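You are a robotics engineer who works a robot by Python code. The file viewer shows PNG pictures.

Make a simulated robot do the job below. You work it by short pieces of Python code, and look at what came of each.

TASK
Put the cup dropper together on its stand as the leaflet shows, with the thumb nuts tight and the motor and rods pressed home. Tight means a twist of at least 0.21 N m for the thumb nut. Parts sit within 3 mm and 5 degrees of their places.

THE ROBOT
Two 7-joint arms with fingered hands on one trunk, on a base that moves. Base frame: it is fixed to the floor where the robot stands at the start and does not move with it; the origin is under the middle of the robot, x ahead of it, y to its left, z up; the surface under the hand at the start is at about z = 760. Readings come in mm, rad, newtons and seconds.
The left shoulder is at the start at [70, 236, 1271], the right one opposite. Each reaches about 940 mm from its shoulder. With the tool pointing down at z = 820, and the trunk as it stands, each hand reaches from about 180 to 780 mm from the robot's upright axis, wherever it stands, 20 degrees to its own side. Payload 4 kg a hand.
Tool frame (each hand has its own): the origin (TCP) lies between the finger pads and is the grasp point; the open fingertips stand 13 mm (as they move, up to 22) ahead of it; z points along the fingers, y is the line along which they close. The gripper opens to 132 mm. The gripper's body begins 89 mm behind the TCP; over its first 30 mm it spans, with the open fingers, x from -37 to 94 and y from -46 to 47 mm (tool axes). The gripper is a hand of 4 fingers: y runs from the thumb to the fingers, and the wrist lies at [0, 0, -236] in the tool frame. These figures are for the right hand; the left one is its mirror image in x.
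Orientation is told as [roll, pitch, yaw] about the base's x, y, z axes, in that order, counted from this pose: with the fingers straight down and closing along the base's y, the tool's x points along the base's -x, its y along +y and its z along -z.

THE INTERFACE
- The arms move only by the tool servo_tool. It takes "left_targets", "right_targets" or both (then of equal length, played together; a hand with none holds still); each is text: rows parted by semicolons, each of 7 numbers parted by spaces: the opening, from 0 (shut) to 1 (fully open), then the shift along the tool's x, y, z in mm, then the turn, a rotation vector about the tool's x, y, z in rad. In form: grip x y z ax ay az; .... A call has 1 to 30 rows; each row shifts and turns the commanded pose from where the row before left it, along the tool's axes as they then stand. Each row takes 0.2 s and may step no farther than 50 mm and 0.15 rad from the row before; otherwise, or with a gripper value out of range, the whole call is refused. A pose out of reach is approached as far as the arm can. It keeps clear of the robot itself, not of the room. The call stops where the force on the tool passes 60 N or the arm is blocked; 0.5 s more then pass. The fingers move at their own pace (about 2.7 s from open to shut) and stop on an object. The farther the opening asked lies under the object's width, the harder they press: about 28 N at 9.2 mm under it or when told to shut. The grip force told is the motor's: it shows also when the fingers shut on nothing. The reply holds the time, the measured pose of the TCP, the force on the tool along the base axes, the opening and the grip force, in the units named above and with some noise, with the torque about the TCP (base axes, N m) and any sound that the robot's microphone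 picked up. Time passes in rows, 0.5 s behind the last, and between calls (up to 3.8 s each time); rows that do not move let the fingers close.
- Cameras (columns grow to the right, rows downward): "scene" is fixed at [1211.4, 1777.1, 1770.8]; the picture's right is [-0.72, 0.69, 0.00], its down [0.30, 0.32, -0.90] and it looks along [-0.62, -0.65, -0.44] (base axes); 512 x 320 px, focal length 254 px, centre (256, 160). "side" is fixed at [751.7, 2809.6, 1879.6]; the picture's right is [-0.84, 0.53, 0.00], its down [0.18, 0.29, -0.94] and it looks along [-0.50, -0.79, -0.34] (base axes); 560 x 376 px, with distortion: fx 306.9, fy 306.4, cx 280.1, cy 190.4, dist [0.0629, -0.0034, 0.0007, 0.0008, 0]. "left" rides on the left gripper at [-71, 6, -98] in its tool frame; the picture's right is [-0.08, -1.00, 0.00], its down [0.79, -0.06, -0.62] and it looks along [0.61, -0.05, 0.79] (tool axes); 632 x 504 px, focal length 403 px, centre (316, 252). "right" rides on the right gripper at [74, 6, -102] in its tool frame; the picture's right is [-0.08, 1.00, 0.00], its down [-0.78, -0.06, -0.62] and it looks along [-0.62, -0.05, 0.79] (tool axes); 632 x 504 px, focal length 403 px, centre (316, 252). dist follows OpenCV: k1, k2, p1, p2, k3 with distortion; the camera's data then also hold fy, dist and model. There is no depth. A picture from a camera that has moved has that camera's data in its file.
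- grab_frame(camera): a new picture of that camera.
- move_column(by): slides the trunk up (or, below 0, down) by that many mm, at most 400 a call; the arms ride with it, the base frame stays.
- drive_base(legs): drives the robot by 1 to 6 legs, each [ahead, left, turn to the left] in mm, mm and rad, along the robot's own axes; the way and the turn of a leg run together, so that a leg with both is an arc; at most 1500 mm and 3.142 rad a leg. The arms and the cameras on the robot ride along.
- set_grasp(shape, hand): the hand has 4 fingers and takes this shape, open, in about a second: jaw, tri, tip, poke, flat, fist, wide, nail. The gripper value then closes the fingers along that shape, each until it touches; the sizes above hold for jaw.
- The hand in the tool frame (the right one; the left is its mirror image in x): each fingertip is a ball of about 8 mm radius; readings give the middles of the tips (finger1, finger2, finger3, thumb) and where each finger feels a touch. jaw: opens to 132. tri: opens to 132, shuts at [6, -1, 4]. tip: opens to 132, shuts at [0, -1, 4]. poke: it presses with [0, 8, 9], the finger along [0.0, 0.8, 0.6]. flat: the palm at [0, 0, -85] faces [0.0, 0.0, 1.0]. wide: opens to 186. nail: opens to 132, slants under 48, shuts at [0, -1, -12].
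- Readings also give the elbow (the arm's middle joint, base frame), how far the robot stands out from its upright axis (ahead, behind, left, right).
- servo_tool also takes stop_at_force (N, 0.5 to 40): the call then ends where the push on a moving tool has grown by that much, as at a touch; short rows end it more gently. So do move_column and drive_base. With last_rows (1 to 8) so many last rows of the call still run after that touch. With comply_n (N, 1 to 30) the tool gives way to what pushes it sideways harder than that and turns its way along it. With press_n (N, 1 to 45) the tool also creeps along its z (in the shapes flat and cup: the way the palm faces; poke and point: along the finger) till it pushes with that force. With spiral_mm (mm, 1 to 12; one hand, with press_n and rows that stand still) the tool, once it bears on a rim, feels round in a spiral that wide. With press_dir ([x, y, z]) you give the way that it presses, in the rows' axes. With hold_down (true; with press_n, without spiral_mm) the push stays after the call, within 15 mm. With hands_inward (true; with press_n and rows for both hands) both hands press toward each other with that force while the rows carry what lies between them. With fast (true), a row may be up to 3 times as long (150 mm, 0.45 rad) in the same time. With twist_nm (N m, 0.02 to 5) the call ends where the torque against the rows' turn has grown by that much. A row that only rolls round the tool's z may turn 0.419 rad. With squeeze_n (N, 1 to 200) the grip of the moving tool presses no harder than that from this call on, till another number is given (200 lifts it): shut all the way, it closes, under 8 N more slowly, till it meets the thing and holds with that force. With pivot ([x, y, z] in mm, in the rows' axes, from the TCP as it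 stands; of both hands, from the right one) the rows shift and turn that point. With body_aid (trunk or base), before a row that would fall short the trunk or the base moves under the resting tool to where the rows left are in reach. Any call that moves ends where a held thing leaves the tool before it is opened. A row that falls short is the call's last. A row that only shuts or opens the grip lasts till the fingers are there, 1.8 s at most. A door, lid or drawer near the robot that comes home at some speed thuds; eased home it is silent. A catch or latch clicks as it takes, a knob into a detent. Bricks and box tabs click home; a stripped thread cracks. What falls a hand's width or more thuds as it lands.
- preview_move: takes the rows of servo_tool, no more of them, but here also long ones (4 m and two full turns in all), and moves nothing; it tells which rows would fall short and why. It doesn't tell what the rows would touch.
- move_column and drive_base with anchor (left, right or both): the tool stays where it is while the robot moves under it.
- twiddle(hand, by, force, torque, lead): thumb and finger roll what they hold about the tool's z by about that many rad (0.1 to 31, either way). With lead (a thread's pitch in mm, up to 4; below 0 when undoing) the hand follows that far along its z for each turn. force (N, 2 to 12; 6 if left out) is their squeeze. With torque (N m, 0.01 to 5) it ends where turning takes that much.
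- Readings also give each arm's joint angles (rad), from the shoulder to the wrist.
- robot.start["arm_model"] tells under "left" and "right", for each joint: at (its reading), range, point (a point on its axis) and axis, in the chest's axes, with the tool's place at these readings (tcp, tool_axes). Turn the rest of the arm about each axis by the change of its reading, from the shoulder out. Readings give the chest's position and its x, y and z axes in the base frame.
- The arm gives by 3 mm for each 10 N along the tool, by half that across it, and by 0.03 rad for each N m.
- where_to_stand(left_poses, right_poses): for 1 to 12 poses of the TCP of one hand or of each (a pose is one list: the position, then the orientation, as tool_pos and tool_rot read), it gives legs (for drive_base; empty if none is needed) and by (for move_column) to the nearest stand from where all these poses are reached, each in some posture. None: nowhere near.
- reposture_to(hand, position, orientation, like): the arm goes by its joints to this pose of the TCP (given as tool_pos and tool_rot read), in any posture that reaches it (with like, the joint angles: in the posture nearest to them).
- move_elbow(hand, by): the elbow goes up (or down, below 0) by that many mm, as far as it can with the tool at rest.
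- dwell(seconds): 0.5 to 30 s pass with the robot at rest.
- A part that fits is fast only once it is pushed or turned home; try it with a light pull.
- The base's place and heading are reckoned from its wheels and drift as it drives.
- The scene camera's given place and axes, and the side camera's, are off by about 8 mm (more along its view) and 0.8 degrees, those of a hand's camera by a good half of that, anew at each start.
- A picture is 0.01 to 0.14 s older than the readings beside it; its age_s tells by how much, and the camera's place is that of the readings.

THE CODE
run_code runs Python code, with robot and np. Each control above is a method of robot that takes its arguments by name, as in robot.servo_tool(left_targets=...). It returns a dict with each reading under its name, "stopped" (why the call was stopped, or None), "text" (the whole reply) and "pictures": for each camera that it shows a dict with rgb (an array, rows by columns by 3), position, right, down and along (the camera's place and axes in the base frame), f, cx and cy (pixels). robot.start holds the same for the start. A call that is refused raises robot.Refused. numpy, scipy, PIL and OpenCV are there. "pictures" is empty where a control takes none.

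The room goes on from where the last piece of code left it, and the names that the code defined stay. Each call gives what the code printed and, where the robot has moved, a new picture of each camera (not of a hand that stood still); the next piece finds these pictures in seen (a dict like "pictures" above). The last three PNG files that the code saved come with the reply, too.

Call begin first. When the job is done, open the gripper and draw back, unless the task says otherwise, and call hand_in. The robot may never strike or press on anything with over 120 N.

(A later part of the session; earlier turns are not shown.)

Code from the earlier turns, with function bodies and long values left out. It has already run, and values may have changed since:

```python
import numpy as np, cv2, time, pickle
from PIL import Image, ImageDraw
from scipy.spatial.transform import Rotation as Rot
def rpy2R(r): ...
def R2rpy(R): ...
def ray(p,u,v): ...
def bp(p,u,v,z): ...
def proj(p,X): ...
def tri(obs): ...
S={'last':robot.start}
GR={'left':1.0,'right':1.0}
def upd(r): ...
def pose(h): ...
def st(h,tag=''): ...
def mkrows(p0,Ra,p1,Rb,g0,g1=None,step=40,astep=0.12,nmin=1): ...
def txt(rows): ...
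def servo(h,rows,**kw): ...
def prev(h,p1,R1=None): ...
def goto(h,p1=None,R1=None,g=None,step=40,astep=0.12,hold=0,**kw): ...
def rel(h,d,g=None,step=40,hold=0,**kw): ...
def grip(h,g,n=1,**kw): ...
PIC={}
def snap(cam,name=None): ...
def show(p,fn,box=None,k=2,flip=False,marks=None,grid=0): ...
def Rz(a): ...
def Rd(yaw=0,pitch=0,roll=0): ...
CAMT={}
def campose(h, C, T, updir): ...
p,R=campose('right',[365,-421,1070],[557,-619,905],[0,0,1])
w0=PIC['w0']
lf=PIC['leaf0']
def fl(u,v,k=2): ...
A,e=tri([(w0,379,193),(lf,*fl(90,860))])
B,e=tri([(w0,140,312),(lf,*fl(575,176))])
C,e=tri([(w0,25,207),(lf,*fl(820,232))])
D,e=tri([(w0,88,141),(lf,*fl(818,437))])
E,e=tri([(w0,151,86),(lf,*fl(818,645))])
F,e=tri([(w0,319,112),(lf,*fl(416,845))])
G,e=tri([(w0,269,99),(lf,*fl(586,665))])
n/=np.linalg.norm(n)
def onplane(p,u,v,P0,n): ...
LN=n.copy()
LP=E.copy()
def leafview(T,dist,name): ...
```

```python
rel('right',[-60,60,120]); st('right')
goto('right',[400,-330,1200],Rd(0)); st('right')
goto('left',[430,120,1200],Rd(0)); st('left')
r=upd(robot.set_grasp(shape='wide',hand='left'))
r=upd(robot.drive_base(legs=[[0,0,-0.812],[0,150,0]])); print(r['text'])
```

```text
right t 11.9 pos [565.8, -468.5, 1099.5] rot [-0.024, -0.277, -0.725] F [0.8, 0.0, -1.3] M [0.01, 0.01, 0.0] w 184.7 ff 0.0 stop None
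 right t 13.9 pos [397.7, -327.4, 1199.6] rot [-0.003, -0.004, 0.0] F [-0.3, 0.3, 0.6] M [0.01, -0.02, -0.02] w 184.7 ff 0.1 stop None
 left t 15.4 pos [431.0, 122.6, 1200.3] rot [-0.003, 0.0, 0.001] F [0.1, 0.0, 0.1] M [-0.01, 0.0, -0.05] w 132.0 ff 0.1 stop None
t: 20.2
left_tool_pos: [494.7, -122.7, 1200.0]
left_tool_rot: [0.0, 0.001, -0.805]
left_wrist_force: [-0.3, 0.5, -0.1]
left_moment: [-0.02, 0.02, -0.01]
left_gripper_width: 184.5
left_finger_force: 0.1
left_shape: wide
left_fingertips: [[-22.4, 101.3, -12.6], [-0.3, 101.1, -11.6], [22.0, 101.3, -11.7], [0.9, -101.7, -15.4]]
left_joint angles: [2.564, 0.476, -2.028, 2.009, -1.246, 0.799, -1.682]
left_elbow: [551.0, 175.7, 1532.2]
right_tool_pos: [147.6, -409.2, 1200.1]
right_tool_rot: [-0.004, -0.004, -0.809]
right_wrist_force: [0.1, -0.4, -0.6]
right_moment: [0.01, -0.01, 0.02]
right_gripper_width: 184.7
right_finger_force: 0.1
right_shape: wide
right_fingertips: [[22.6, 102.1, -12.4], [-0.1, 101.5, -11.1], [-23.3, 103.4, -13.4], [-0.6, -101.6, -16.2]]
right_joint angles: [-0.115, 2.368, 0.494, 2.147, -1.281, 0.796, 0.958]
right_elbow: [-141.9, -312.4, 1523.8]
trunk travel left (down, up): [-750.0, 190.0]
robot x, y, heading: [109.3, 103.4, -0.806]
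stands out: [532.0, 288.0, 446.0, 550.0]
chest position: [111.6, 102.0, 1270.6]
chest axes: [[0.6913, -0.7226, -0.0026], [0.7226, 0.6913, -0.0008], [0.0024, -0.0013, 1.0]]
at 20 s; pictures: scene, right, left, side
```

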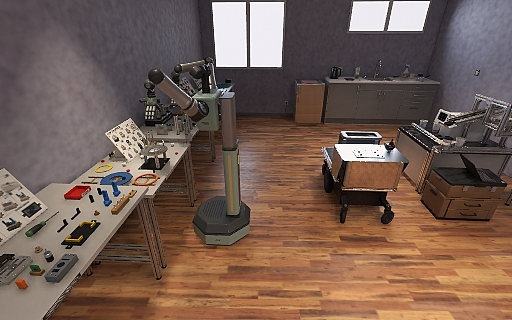

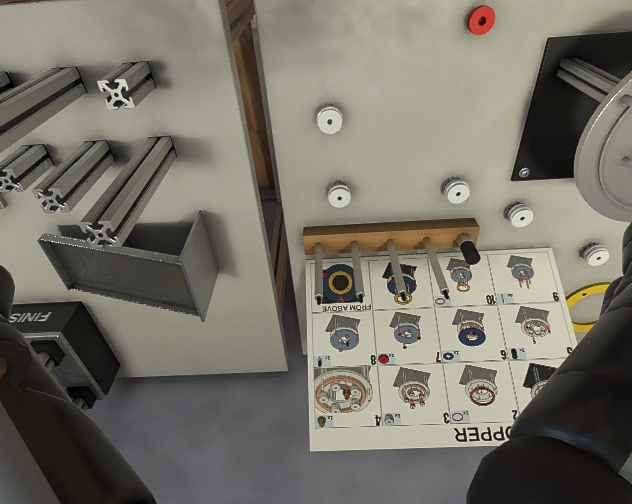

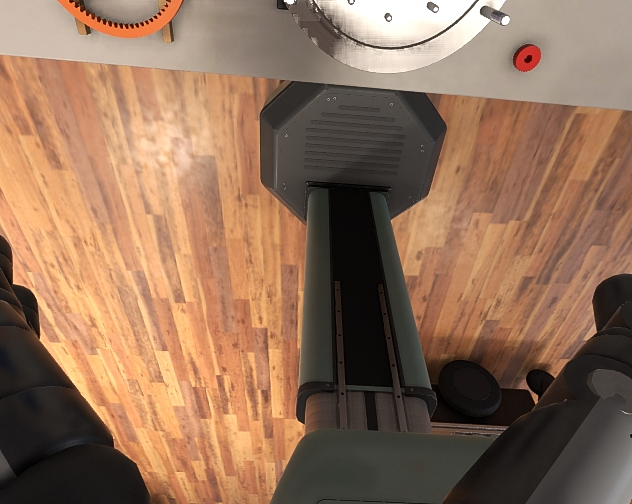

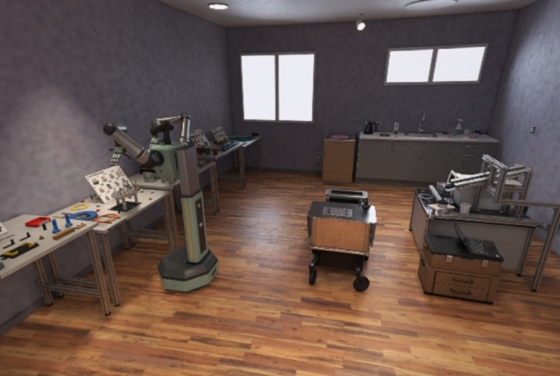

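```python
lib4=r'''
HD=-0.806
WT=Rz(-HD)   # base -> table frame
def tp(p):
    q=dict(p)
    for k in ('position','right','down','along'): q[k]=WT@np.array(p[k],float)
    return q
def pose(h):
    r=S['last']; return WT@np.array(r[h+'_tool_pos'],float), WT@rpy2R(r[h+'_tool_rot'])
def force(h): return WT@np.array(S['last'][h+'_wrist_force'],float)
def moment(h): return WT@np.array(S['last'][h+'_moment'],float)
def joints(h): return np.array(S['last'][h+'_joint angles'])
def st(h,tag=''):
    r=S['last'];p,R=pose(h)
    print(tag,h[0],'t',r['t'],'p',np.round(p,1),'rpy(deg)',np.round(np.degrees(R2rpy(R)),1),'F',np.round(force(h),1),'M',moment(h),'w',r[h+'_gripper_width'],'ff',r[h+'_finger_force'],'stop',r.get('stopped'))
def snap(cam,name=None):
    r=robot.grab_frame(camera=cam); p=tp(r['pictures'][cam]); upd(r)
    if cam in('left','right'): p['tool']=pose(cam); p['hand']=cam
    if name: PIC[name]=p
    return p
def shape(h,s):
    r=upd(robot.set_grasp(shape=s,hand=h)); GR[h]=1.0; return r
def bpose(p,R): return list(map(float,WT.T@np.array(p,float))), list(map(float,R2rpy(WT.T@R)))
def repost(h,p,R,like=None):
    a,b=bpose(p,R); kw={} if like is None else {'like':list(map(float,like))}
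    return upd(robot.reposture_to(hand=h,position=a,orientation=b,**kw))
def turn(h,ang,step=0.3,**kw):
    # turn about base +z by ang (tool z must be about down)
    n=int(np.ceil(abs(ang)/step)); return servo(h,[[GR[h],0,0,0,0,0,-ang/n]]*n,**kw)
def robpos():
    x,y,hd=S['last']['robot x, y, heading']; return WT@np.array([x,y,0]),hd-HD
'''
open('lib4.py','w').write(lib4); exec(lib4)
for k in list(PIC): PIC[k]=tp(PIC[k])
snap('right','sv0'); st('right'); st('left'); print(robpos())
goto('left',[480,400,1200],Rd(0)); st('left')
turn('left',np.pi); st('left'); print(joints('left'))
show(snap('left','sv1'),'a.png',k=2,flip=True)
```

```text
r t 20.2 p [ 397.4 -176.8 1200.1] rpy(deg) [-0.2 -0.2 -0.2] F [ 0.4 -0.2 -0.6] M [0.01 0.   0.02] w 184.7 ff 0.1 stop None
 l t 20.2 p [ 431.1  272.  1200. ] rpy(deg) [0.  0.1 0.1] F [-0.6  0.1 -0.1] M [-0.03 -0.   -0.01] w 184.5 ff 0.1 stop None
(array([  1.07, 150.46,   0.  ]), 0.0)
 l t 22.2 p [ 481.   399.7 1202. ] rpy(deg) [ 0.1  0.1 -0.1] F [ 0.1 -0.1  0.1] M [-0.03  0.01 -0.04] w 184.5 ff 0.2 stop None
 l t 24.9 p [ 480.4  399.5 1201.3] rpy(deg) [  0.1   0.  179.9] F [ 0.9 -1.   0.1] M [ 0.02  0.01 -0.02] w 184.5 ff 0.1 stop None
[ 2.63  0.64 -2.29  1.88 -1.36  0.76  1.02]
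at 25 s; pictures: scene, left, side, a.png
```

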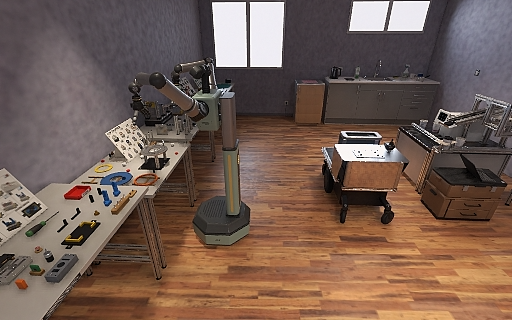

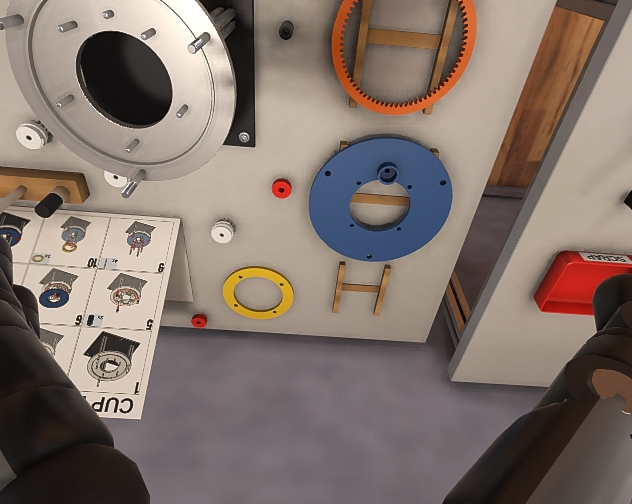

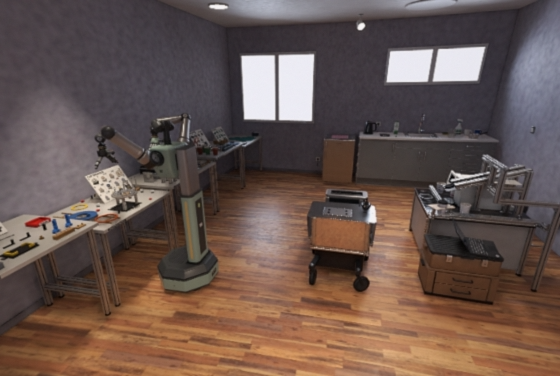

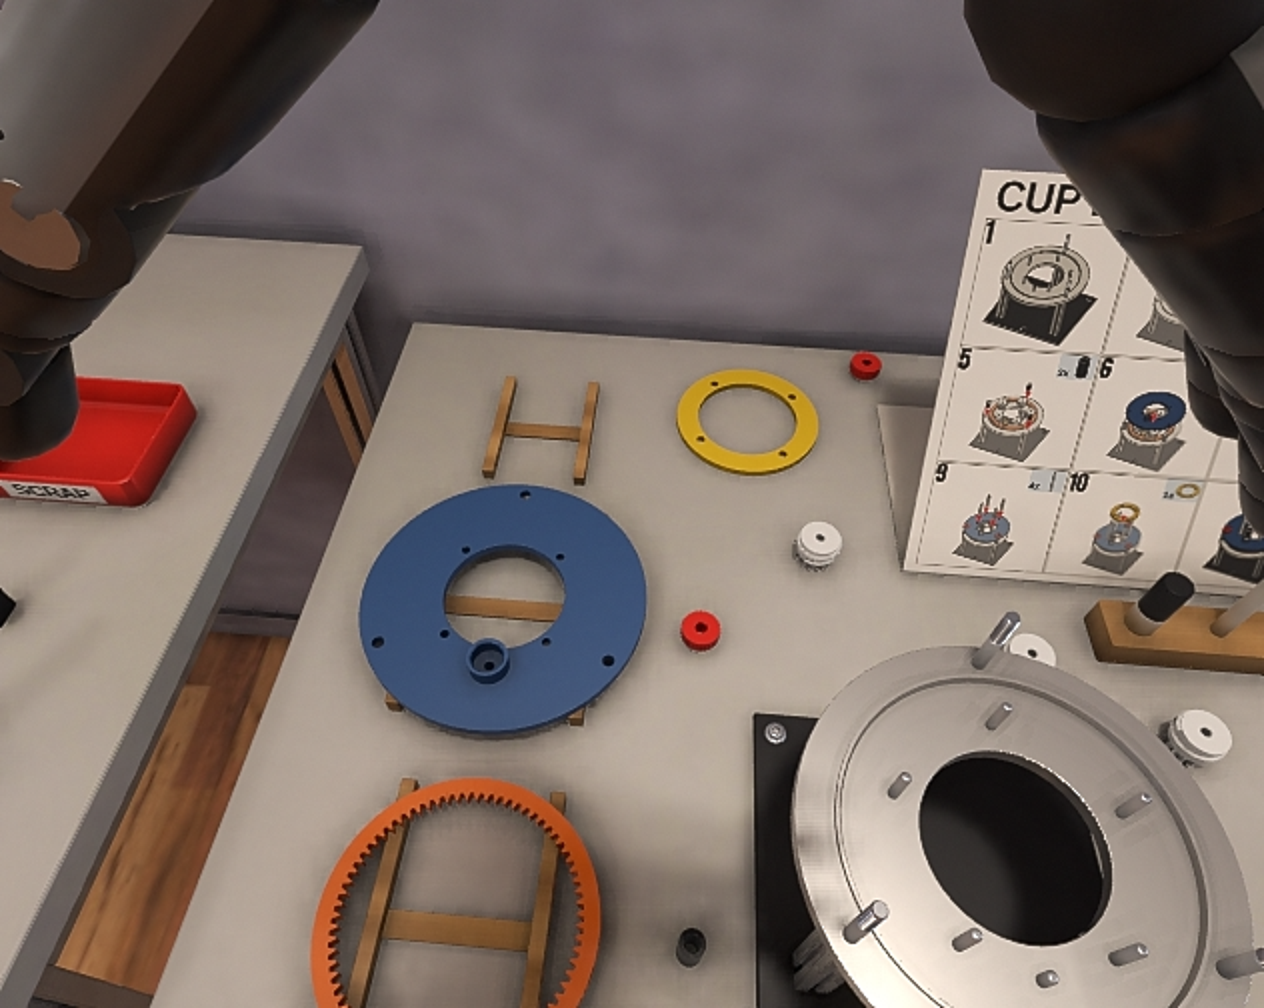

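```python
p=PIC['sv1']
for n,(u,v,z) in dict(nutA=(865,362,770),nutB=(700,627,770),gear=(819,538,790),yellow=(747,420,765),spacer=(692,940,790),blue=(504,597,778),far1=(415,323,760),far2=(940,355,760),foot1=(878,405,760),foot2=(905,570,760)).items(): print(n,bp(p,*fl(u,v),z))
print(prev('left',[760,380,1150],Rd(np.pi-0.9)))
```

```text
nutA [1011.27  213.75  770.  ]
nutB [708.34 365.48 770.  ]
gear [782.48 276.41 790.  ]
yellow [929.64 327.67 765.  ]
spacer [496.53 366.03 790.  ]
blue [718.09 513.59 778.  ]
far1 [1046.81  666.4   760.  ]
far2 [1038.74  135.11  760.  ]
foot1 [963.52 204.18 760.  ]
foot2 [778.2  203.18 760.  ]
left hand would fall short: row 5, 6 (row 5: joint 3, 5 at its end (1 is at the shoulder); short by 27.0 mm and 0.087 rad; another posture of the arm reaches the last pose; with body_aid the robot looks for a place from which the rows are in reach)
left fingertips at the last pose, as now bent (base frame): [[703.0, -248.0, 1162.0], [699.0, -271.0, 1162.0], [696.0, -294.0, 1162.0], [900.0, -299.0, 1166.0]]
at 25 s; pictures: scene, side
```

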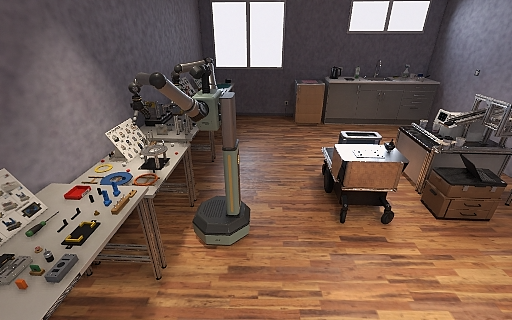

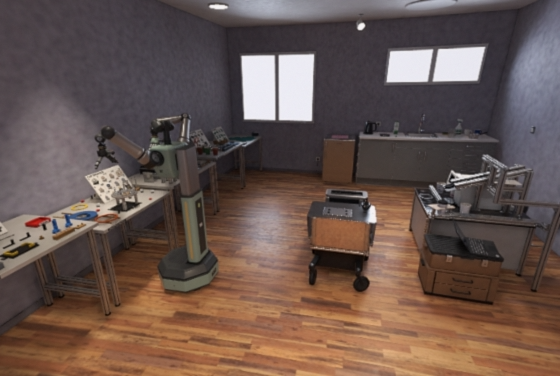

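```python
lib5=r'''
from scipy.optimize import least_squares
AM=robot.start['arm_model']
def fk_chest(h,q):
    m=AM[h];R=np.eye(3);t=np.zeros(3);pts=[]
    for i in range(7):
        a=np.array(m['axis'][i]);a=a/np.linalg.norm(a);c=np.array(m['point'][i])
        pts.append(R@c+t)
        Ri=Rot.from_rotvec(a*(q[i]-m['at'][i])).as_matrix()
        t=R@(c-Ri@c)+t;R=R@Ri
    return R@np.array(m['tcp'])+t, R@np.array(m['tool_axes']).T, np.array(pts)
def chest():
    r=S['last'];return WT@np.array(r['chest position']), WT@np.array(r['chest axes']).T
def fk(h,q,ch=None):
    c,C=chest() if ch is None else ch
    p,R,pts=fk_chest(h,q);return C@p+c,C@R,pts@C.T+c
def margin(h,q):
    rg=np.array(AM[h]['range']);return np.minimum(q-rg[:,0],rg[:,1]-q)
def ik(h,p,R,q0,ch=None,w=1.0):
    rg=np.array(AM[h]['range']);mid=rg.mean(1);hw=(rg[:,1]-rg[:,0])/2
    def f(q):
        a,B,_=fk(h,q,ch)
        return np.r_[a-p,300*Rot.from_matrix(B@R.T).as_rotvec(),w*((q-mid)/hw)**3]
    s=least_squares(f,np.clip(q0,rg[:,0]+1e-3,rg[:,1]-1e-3),bounds=(rg[:,0],rg[:,1]))
    return s.x,np.linalg.norm(s.fun[:6])
def ikall(h,p,R,ch=None,n=12,seed=0):
    rg=np.array(AM[h]['range']);rs=np.random.RandomState(seed);out=[]
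    for i in range(n):
        q,e=ik(h,np.array(p,float),R,rs.uniform(rg[:,0],rg[:,1]),ch)
        if e<2 and not any(np.abs(q-o).max()<0.15 for o in out): out.append(q)
    return sorted(out,key=lambda q:-margin(h,q).min())
'''
open('lib5.py','w').write(lib5); exec(lib5)
for h in('left','right'):
    print(fk(h,joints(h))[0],pose(h)[0]); print(fk(h,joints(h))[2])
for h,p,yaw in [('left',[480,400,1200],np.pi),('left',[500,150,900],np.pi),('left',[500,150,900],np.pi/2),('left',[720,500,780],np.pi),('right',[500,150,900],0),('right',[500,150,900],np.pi/2),('right',[400,-180,1200],0)]:
    print(h,p,yaw)
    for q in ikall(h,p,Rd(yaw)): print('  ',q,round(margin(h,q).min(),2),fk(h,q)[2][3])
```

```text
[ 476.43  401.45 1201.91] [ 480.41  399.53 1201.3 ]
[[  69.73  313.64 1270.45]
 [  69.85  386.84 1270.37]
 [ 111.26  448.84 1343.18]
 [ 232.44  574.53 1515.26]
 [ 429.93  374.25 1495.32]
 [ 475.94  402.34 1438.31]
 [ 476.03  402.16 1383.31]]
[ 393.38 -176.49 1202.54] [ 396.97 -178.04 1200.2 ]
[[  69.14  -10.97 1270.99]
 [  69.01  -84.17 1271.08]
 [  77.3  -156.87 1345.24]
 [ 125.15 -315.97 1525.59]
 [ 345.38 -143.03 1493.19]
 [ 391.6  -175.74 1438.93]
 [ 391.99 -175.87 1383.93]]
left [480, 400, 1200] 3.141592653589793
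   [ 2.65  0.6  -2.35  1.87 -1.3   0.78  1.03] 0.16 [ 230.31  565.54 1523.26]
   [-0.45  2.57  0.74  1.88 -1.24  0.8   1.05] 0.0 [ 223.67  558.54 1532.02]
left [500, 150, 900] 3.141592653589793
left [500, 150, 900] 1.5707963267948966
   [ 1.8   0.1  -2.07  1.62 -1.09  0.2  -0.06] 0.37 [ 412.8   393.91 1333.49]
left [720, 500, 780] 3.141592653589793
   [ 1.04  0.16  0.08  0.32 -0.05 -1.36 -1.69] 0.28 [ 380.62  443.26 1122.4 ]
right [500, 150, 900] 0
right [500, 150, 900] 1.5707963267948966
   [ 1.79  0.1  -2.06  1.62 -1.09  0.2  -0.06] 0.38 [ 412.    -93.36 1333.82]
right [400, -180, 1200] 0
   [-0.1   2.42  0.42  2.13 -1.2   0.81  0.95] 0.15 [ 124.13 -303.75 1536.41]
   [ 2.88 -0.4   2.38  2.16  0.81  0.89  1.53] 0.0 [ 176.96   32.01 1581.77]
at 25 s; pictures: none, as the robot has not moved
```

```python
for C,T in [([780,450,1150],[980,80,760]),([760,450,1100],[980,80,760]),([720,480,1150],[980,80,760])]:
    p,R=campose('left',C,T,[0,0,1]); print(p,np.degrees(R2rpy(R)))
    print(ik('left',p,R,joints('left')))
    print(prev('left',p,R))
```

```text
[ 819.21  374.87 1065.41] [ -0.71   8.94 113.91]
(array([ 1.82,  0.07, -2.57,  0.41, -0.94,  1.04, -0.45]), np.float64(46.24277323922815))
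left hand would fall short: row 7, 8 (row 7: joint 3 at its end (1 is at the shoulder); short by 36.0 mm and 0.105 rad; no clear posture reaches the last pose from here; it does with the base 100.0 mm ahead and 0.0 to the left; it does with the tool turned by [-0.192, -0.471, 0.087] rad about the base axes; with body_aid the robot looks for a place from which the rows are in reach)
left fingertips at the last pose, as now bent (base frame): [[753.0, -270.0, 1072.0], [744.0, -291.0, 1076.0], [735.0, -312.0, 1079.0], [932.0, -367.0, 1082.0]]
[ 805.53  371.01 1022.37] [ -1.08  13.46 116.18]
(array([ 1.74,  0.08, -2.57,  0.38, -0.83,  1.06, -0.35]), np.float64(20.705356530632734))
left hand would fall short: row 8 (row 8: joint 3 at its end (1 is at the shoulder); short by 37.0 mm and 0.105 rad; another posture of the arm reaches the last pose; with body_aid the robot looks for a place from which the rows are in reach)
left fingertips at the last pose, as now bent (base frame): [[738.0, -266.0, 1026.0], [730.0, -287.0, 1032.0], [723.0, -308.0, 1037.0], [922.0, -355.0, 1040.0]]
[ 767.93  404.   1070.85] [ -1.    12.5  118.48]
(array([ 1.86,  0.13, -2.57,  0.46, -1.02,  1.09, -0.47]), np.float64(3.7921011171893735))
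every row is in reach
left fingertips at the last pose, as now bent (base frame): [[733.0, -219.0, 1076.0], [727.0, -241.0, 1080.0], [720.0, -262.0, 1085.0], [920.0, -301.0, 1088.0]]
at 25 s; pictures: scene, side
```

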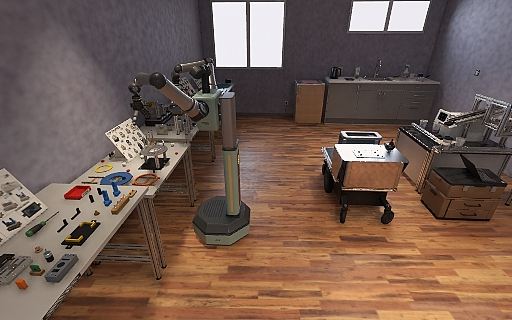

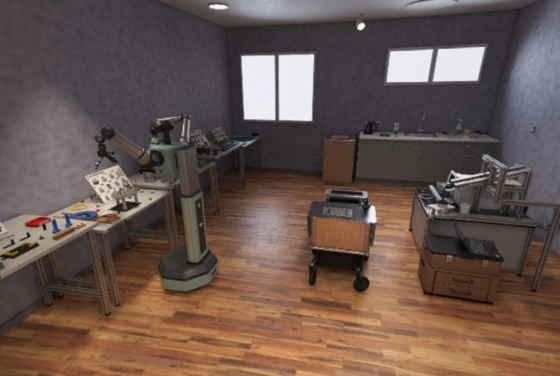

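```python
r=upd(robot.drive_base(legs=[[150,0,0]])); print(r['stopped'],robpos()); st('left'); st('right')
p,R=campose('left',[840,450,1130],[980,80,760],[0,0,1]); print(p)
t=prev('left',p,R); print(t)
if 'every row' in t:
    goto('left',p,R,hold=2); st('left')
    show(snap('left','back0'),'a.png',k=2,flip=True)
```

```text
None (array([150.55, 152.4 ,   0.  ]), -0.0020000000000000018)
 l t 27.0 p [ 627.4  400.6 1201.2] rpy(deg) [  0.1  -0.1 179.8] F [ 1.  -0.5  0.5] M [ 0.04  0.03 -0.01] w 184.5 ff 0.0 stop None
 r t 27.0 p [ 547.1 -176.  1199.7] rpy(deg) [-0.2 -0.2 -0.1] F [-0.6  0.3  0.4] M [-0.01 -0.05 -0.02] w 184.7 ff 0.1 stop None
[ 868.7   370.65 1045.04]
every row is in reach
left fingertips at the last pose, as now bent (base frame): [[793.0, -299.0, 1052.0], [782.0, -318.0, 1056.0], [771.0, -338.0, 1059.0], [958.0, -419.0, 1063.0]]
 l t 29.8 p [ 868.4  371.7 1046. ] rpy(deg) [ -0.9   8.8 106.3] F [-0.3  0.4 -0.2] M [-0.01 -0.01  0.  ] w 184.5 ff 0.0 stop None
at 30 s; pictures: scene, right, left, side, a.png
```

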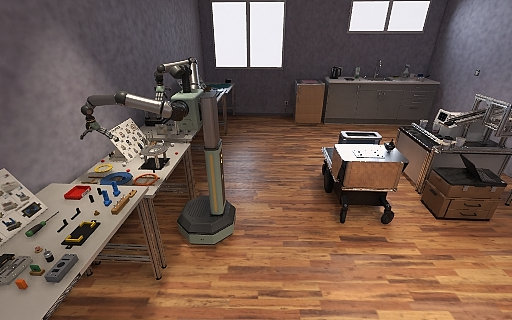

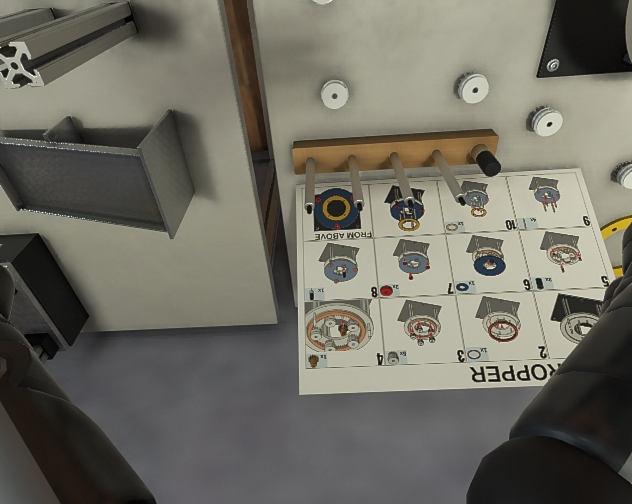

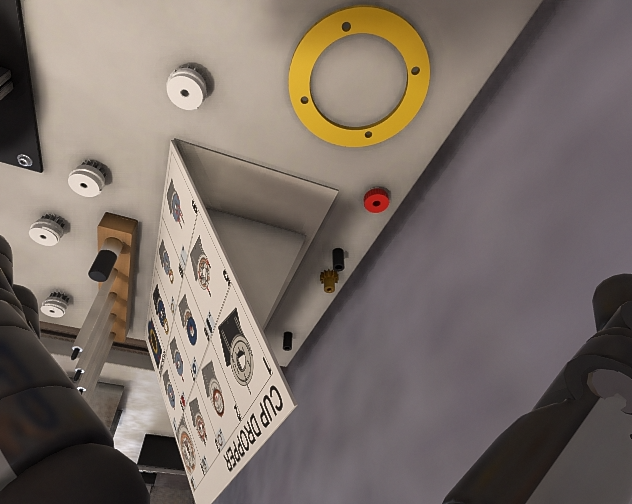

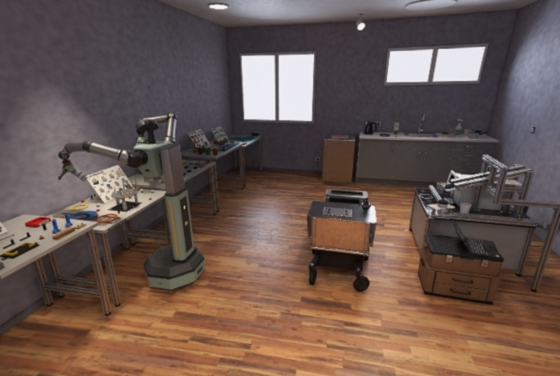

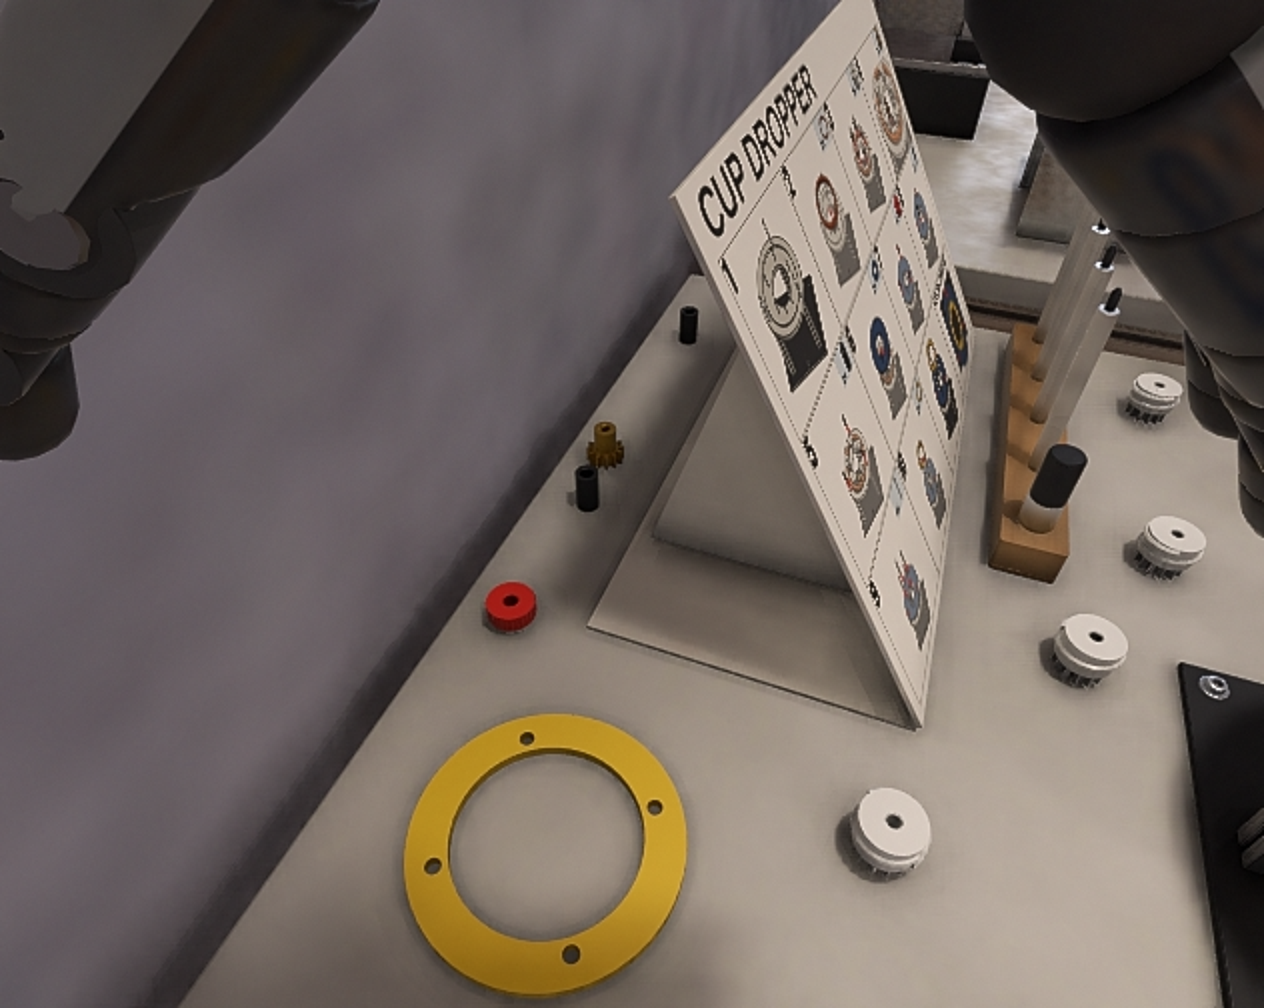

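```python
p=PIC['back0']
for n,(u,v,z) in dict(nutA=(511,600,770),sp2=(587,503,760),pin=(605,457,762),sp3=(688,339,760),edge1=(180,1005,760),edge2=(693,276,760),foot1=(588,627,762),foot2=(920,727,760),prop=(655,540,762),yel=(546,848,765),gear=(893,822,790)).items(): print(n,bp(p,*fl(u,v),z))
pp,R=campose('left',[940,400,1060],[1000,80,760],[0,0,1]); print(pp)
t=prev('left',pp,R); print(t)
print(tri([(p,*fl(672,197)),(PIC['sv1'],*fl(983,170))]))
print(tri([(p,*fl(511,600)),(PIC['sv1'],*fl(866,361))]))
print(tri([(p,*fl(893,822)),(PIC['sv1'],*fl(819,538))]))
show(snap('side'),'b.png',box=(30,100,250,300),k=5)
```

```text
nutA [1014.08  190.89  770.  ]
sp2 [1009.99   88.83  760.  ]
pin [1016.12   41.56  762.  ]
sp3 [1010.47 -134.27  760.  ]
edge1 [1046.56  423.35  760.  ]
edge2 [1041.45 -245.4   760.  ]
foot1 [966.92 187.49 762.  ]
foot2 [779.61 184.97 760.  ]
prop [954.39 107.36 762.  ]
yel [933.59 313.94 765.  ]
gear [790.07 258.86 790.  ]
[954.45 316.23 975.67]
left hand would fall short: row 2, 3 (row 2: joint 3 at its end (1 is at the shoulder); short by 41.0 mm and 0.052 rad; no clear posture reaches the last pose from here; it does with the base 100.0 mm ahead and 0.0 to the left; it does with the tool turned by [-0.332, -0.401, 0.087] rad about the base axes; with body_aid the robot looks for a place from which the rows are in reach)
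left fingertips at the last pose, as now bent (base frame): [[827.0, -386.0, 982.0], [812.0, -404.0, 985.0], [797.0, -421.0, 989.0], [968.0, -534.0, 991.0]]
(array([ 918.16,  203.11, 1023.12]), [3.09, 3.09])
(array([1000.03,  212.43,  788.42]), [7.39, 7.39])
(array([787.85, 268.31, 790.15]), [8.62, 8.62])
at 30 s; pictures: scene, side, b.png
```

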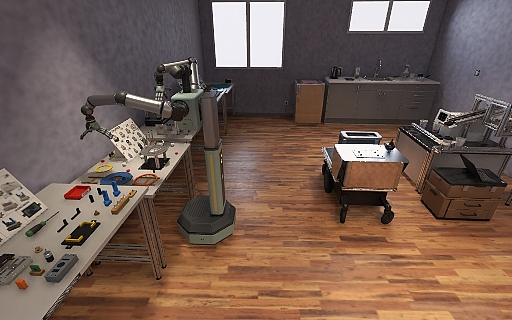

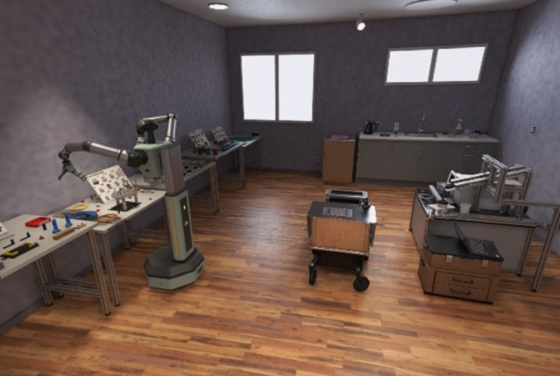

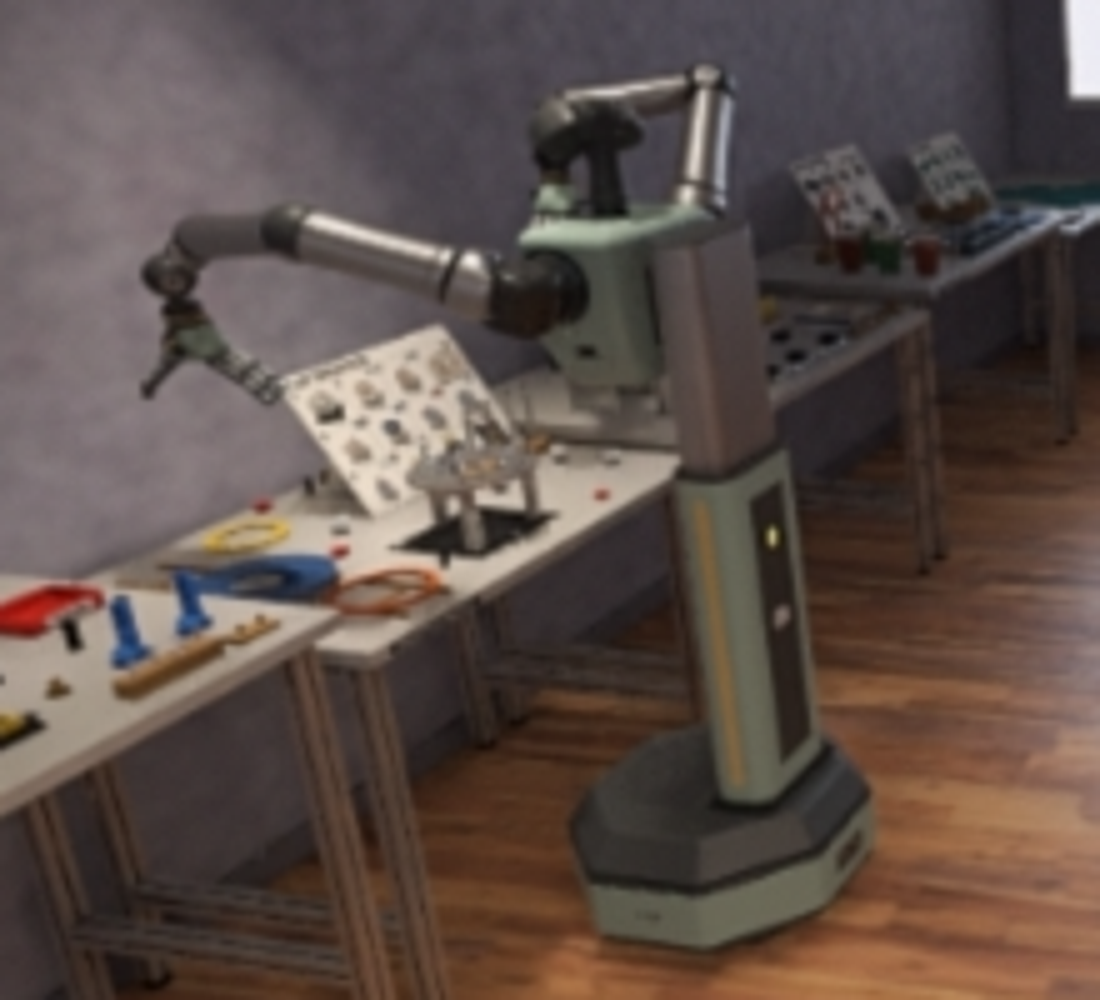

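```python
p=PIC['sv1']
print('wall floor',bp(p,*fl(215,632),0),bp(p,*fl(270,637),0))
s=tp(robot.start['pictures']['side'])
print(bp(s,30+905/5,100+510/5,0), bp(s,30+560/5,100+690/5,0), bp(s,30+280/5,100+890/5,0))
goto('left',[640,450,1080],Rd(np.pi*0.75),hold=2); st('left')
show(snap('left','c0'),'a.png',k=2,flip=False,grid=50)
```

```text
wall floor [1067.19 1205.12    0.  ] [1064.9 1101.7    0. ]
[  690.52 -1741.64     0.  ] [ 989.28 -442.72    0.  ] [991.45 385.36   0.  ]
 l t 31.8 p [ 641.7  451.2 1080.3] rpy(deg) [ -0.1   0.1 134.8] F [-0.   0.4 -0.6] M [ 0.02  0.01 -0.01] w 184.6 ff 0.0 stop None
at 32 s; pictures: scene, left, side, a.png
```

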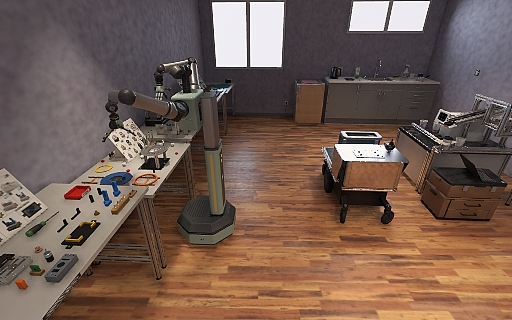

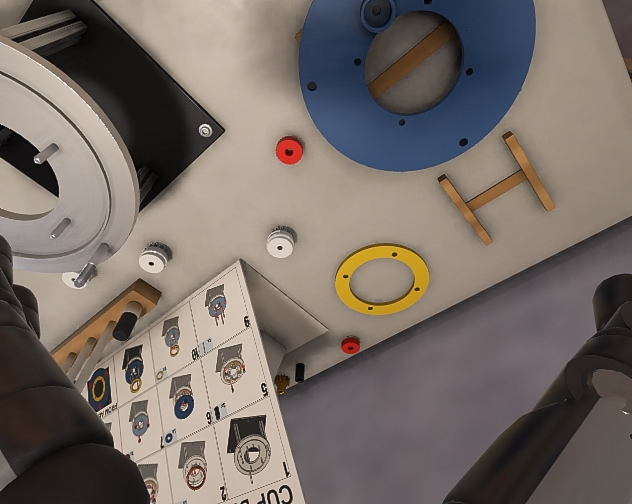

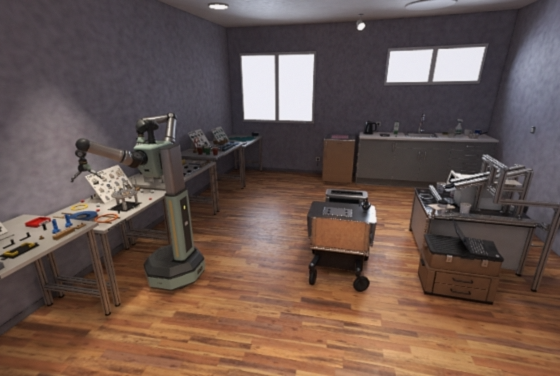

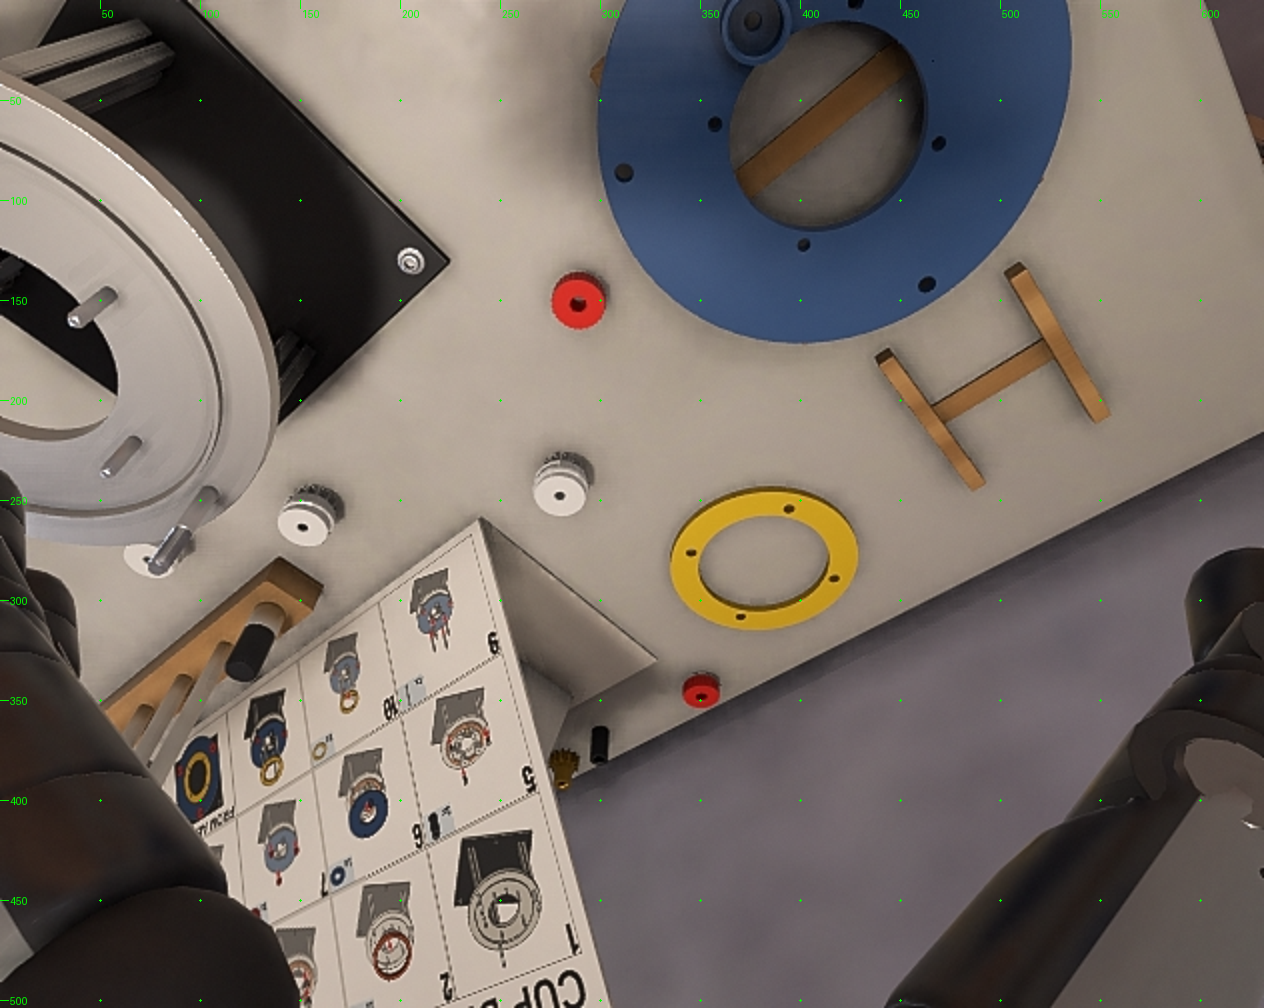

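```python
def camrel(p):
    t,R=p['tool']; return R.T@(p['position']-t), np.degrees(Rot.from_matrix(R.T@np.stack([p['right'],p['down'],p['along']],1)@CAMT[p['hand']][1].T).as_rotvec())
for k in ('sv1','back0','c0'): print(k,*camrel(PIC[k]))
def viewpose(h,T,yaw,height,off=0.0):
    # tool straight down with this yaw, TCP 'height' over T, so that T is near the middle of the picture (off: shift along picture rows)
    R=Rd(yaw);t,Rc=CAMT[h];al=R@Rc@np.array([0,off,1.]);C0=R@t
    s=(height+C0[2])/-al[2]
    return np.array(T,float)-al*s-C0,R
T=[720,480,775]
views=[(135,230,-0.25),(180,170,-0.3),(215,220,-0.3),(180,300,0.0),(90,160,-0.3),(45,200,-0.4),(0,170,-0.45),(100,260,-0.1)]
for yw,hh,off in views:
    p,R=viewpose('left',T,np.radians(yw),hh,off); q,e=ik('left',p,R,joints('left')); print(yw,p,q,round(e,1),round(margin('left',q).min(),2))
```

```text
sv1 [-72.07   6.58 -97.29] [ 0.05 -0.18 -0.06]
back0 [-70.59   5.12 -98.58] [-0.04 -0.1  -0.05]
c0 [-70.07   5.94 -98.68] [-0.13 -0.02  0.09]
135 [ 661.45  528.58 1005.  ] [ 2.17  0.95 -2.27  1.77 -1.31  0.29 -0.05] 0.0 0.16
180 [685.64 476.14 945.  ] [ 1.94  0.83 -2.17  1.71 -1.22  0.2   0.84] 0.0 0.24
215 [678.85 444.64 995.  ] [ 2.09  0.77 -2.22  1.78 -1.23  0.3   1.56] 0.0 0.23
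180 [ 479.14  460.17 1075.  ] [ 2.59  1.17 -2.23  2.51 -1.47  0.45  1.24] 0.0 0.0
90 [716.45 510.43 935.  ] [ 1.89  0.81 -2.16  1.52 -1.22  0.23 -0.88] 0.0 0.24
45 [730.03 493.53 975.  ] [ 1.99  0.74 -2.23  1.5  -1.23  0.33 -1.63] 0.0 0.24
0 [715.76 480.86 945.  ] [ 1.94  0.75 -2.21  1.57 -1.19  0.26 -2.36] 0.0 0.28
100 [ 679.83  631.42 1035.  ] [ 2.24  0.98 -2.38  1.49 -1.38  0.37 -1.  ] 0.0 0.09
at 32 s; pictures: none, as the robot has not moved
```

```python
r=robot.grab_frame(camera='left'); print(list(r.keys())); print(r['text'])
for i in range(5):
    r=robot.grab_frame(camera='left'); p=r['pictures']['left']; print(r.get('t'),r.get('left_tool_pos'),r.get('left_tool_rot'),list(p['position']),list(p['along']))
for i in range(4):
    r=upd(robot.dwell(seconds=0.5)); print(r['t'],r['left_tool_pos'],r['left_tool_rot'])
```

```text
['stopped', 'text', 'taken', 'pictures']
taken
None None None [np.float64(765.5), np.float64(-80.3), np.float64(1178.9)] [np.float64(0.0312), np.float64(-0.618), np.float64(-0.7855)]
None None None [np.float64(765.5), np.float64(-80.3), np.float64(1178.9)] [np.float64(0.0312), np.float64(-0.618), np.float64(-0.7855)]
None None None [np.float64(765.5), np.float64(-80.3), np.float64(1178.9)] [np.float64(0.0312), np.float64(-0.618), np.float64(-0.7855)]
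None None None [np.float64(765.5), np.float64(-80.3), np.float64(1178.9)] [np.float64(0.0312), np.float64(-0.618), np.float64(-0.7855)]
None None None [np.float64(765.5), np.float64(-80.3), np.float64(1178.9)] [np.float64(0.0312), np.float64(-0.618), np.float64(-0.7855)]
32.3 [769.7, -150.1, 1080.6] [-0.002, 0.003, 1.544]
32.8 [769.3, -149.5, 1080.6] [-0.002, 0.003, 1.544]
33.3 [769.3, -149.5, 1080.6] [-0.002, 0.003, 1.544]
33.9 [769.3, -149.5, 1080.6] [-0.002, 0.003, 1.544]
at 34 s; pictures: scene, side
```

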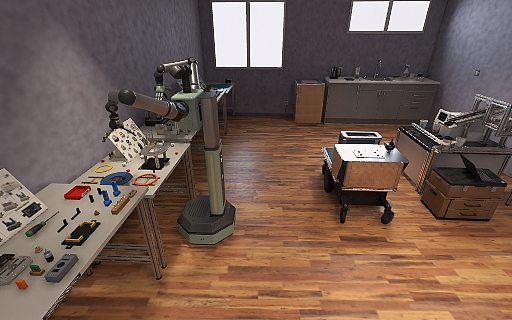

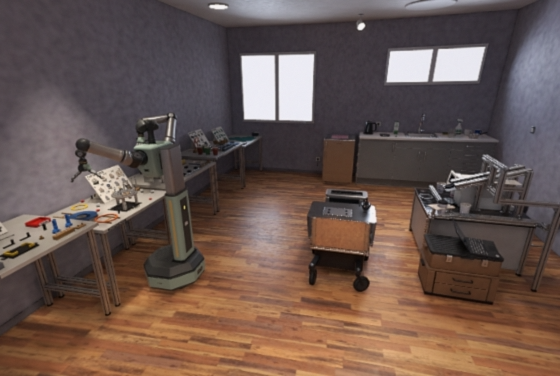

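```python
def look(h,name=None,t=0.5):
    upd(robot.dwell(seconds=t)); p=snap(h,name); p['q']=joints(h); p['base']=robpos(); return p
def goyaw(h,p,yaw,**kw):
    # goto with tool down; the turn follows the wrist's range
    p0,Ra=pose(h); y0=R2rpy(Ra)[2]; d=(yaw-y0+np.pi)%(2*np.pi)-np.pi
    sg=1 if h=='left' else -1
    q7=joints(h)[6]
    if abs(q7+sg*d)>2.9: d-=2*np.pi*np.sign(d)
    if abs(d)>2.5: turn(h,d/2)
    return goto(h,p,Rd(yaw),**kw)
views=[(135,230,-0.25),(180,170,-0.3),(215,220,-0.3),(180,290,-0.15),(100,260,-0.1),(90,160,-0.3),(45,200,-0.4),(0,170,-0.45)]
for i,(yw,hh,off) in enumerate(views):
    p,R=viewpose('left',T,np.radians(yw),hh,off)
    goyaw('left',p,np.radians(yw)); look('left','cl%d'%i); st('left'); print(camrel(PIC['cl%d'%i]))
def sheet(names,fn,cols=3,k=0.75):
    ims=[Image.fromarray(PIC[n]['rgb']).resize((int(632*k),int(504*k)),Image.LANCZOS) for n in names]
    W,H=ims[0].size;S_=Image.new('RGB',(W*cols,H*((len(ims)+cols-1)//cols)))
    for i,im in enumerate(ims): S_.paste(im,(W*(i%cols),H*(i//cols)))
    S_.save(fn)
sheet(['cl%d'%i for i in range(8)],'a.png')
```

```text
l t 36.0 p [ 659.8  524.8 1004.8] rpy(deg) [  0.2  -0.1 134.9] F [ 0.8 -0.2 -0.8] M [-0.01  0.01  0.01] w 184.6 ff 0.0 stop None
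(array([-69.59,   5.91, -97.51]), array([ 0.02, -0.13, -0.16]))
 l t 38.4 p [687.9 477.8 944.1] rpy(deg) [  -0.1    0.  -179.8] F [-0.2  0.1  0.3] M [-0.04  0.02  0.02] w 184.6 ff 0.1 stop None
(array([-71.58,   7.78, -99.31]), array([-0.01, -0.4 , -0.02]))
 l t 40.5 p [678.1 445.  995.4] rpy(deg) [  -0.1    0.  -145. ] F [-1.  -0.2  0.5] M [ 0.05  0.02 -0.03] w 184.6 ff 0.1 stop None
(array([-72.13,   7.7 , -98.12]), array([-0.03, -0.22,  0.01]))
 l t 42.6 p [ 572.2  469.  1064.4] rpy(deg) [  -0.1   -0.2 -180. ] F [-0.1 -0.5  0. ] M [ 0.04 -0.01  0.01] w 184.6 ff 0.0 stop None
(array([-71.79,   8.46, -98.53]), array([0.2 , 0.04, 0.07]))
 l t 46.0 p [ 677.8  631.  1035.7] rpy(deg) [ -0.2  -0.1 100.3] F [0.1 0.4 0.1] M [-0.    0.03  0.  ] w 184.6 ff 0.0 stop None
(array([-71.14,   5.1 , -97.94]), array([ 0.16, -0.09, -0.01]))
 l t 48.1 p [716.2 507.4 935.1] rpy(deg) [ 0.1 -0.2 89.9] F [-0.   0.3  0.2] M [ 0.01 -0.01  0.  ] w 184.6 ff 0.1 stop None
(array([-71.25,   3.74, -98.31]), array([-0.06, -0.06, -0.  ]))
 l t 50.5 p [730.9 495.6 975.5] rpy(deg) [-0.1  0.3 45.2] F [-0.1 -0.7  0.5] M [0.01 0.01 0.  ] w 184.6 ff 0.0 stop None
(array([-72.34,   4.94, -97.27]), array([ 0.04, -0.22,  0.13]))
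 l t 52.8 p [714.4 480.9 944.1] rpy(deg) [-0.1 -0.2 -0.3] F [ 0.3  0.3 -0.2] M [ 0.01  0.03 -0.03] w 184.6 ff 0.0 stop None
(array([-71.26,   4.8 , -99.  ]), array([ 0.12, -0.12, -0.12]))
at 53 s; pictures: scene, left, side, a.png
```

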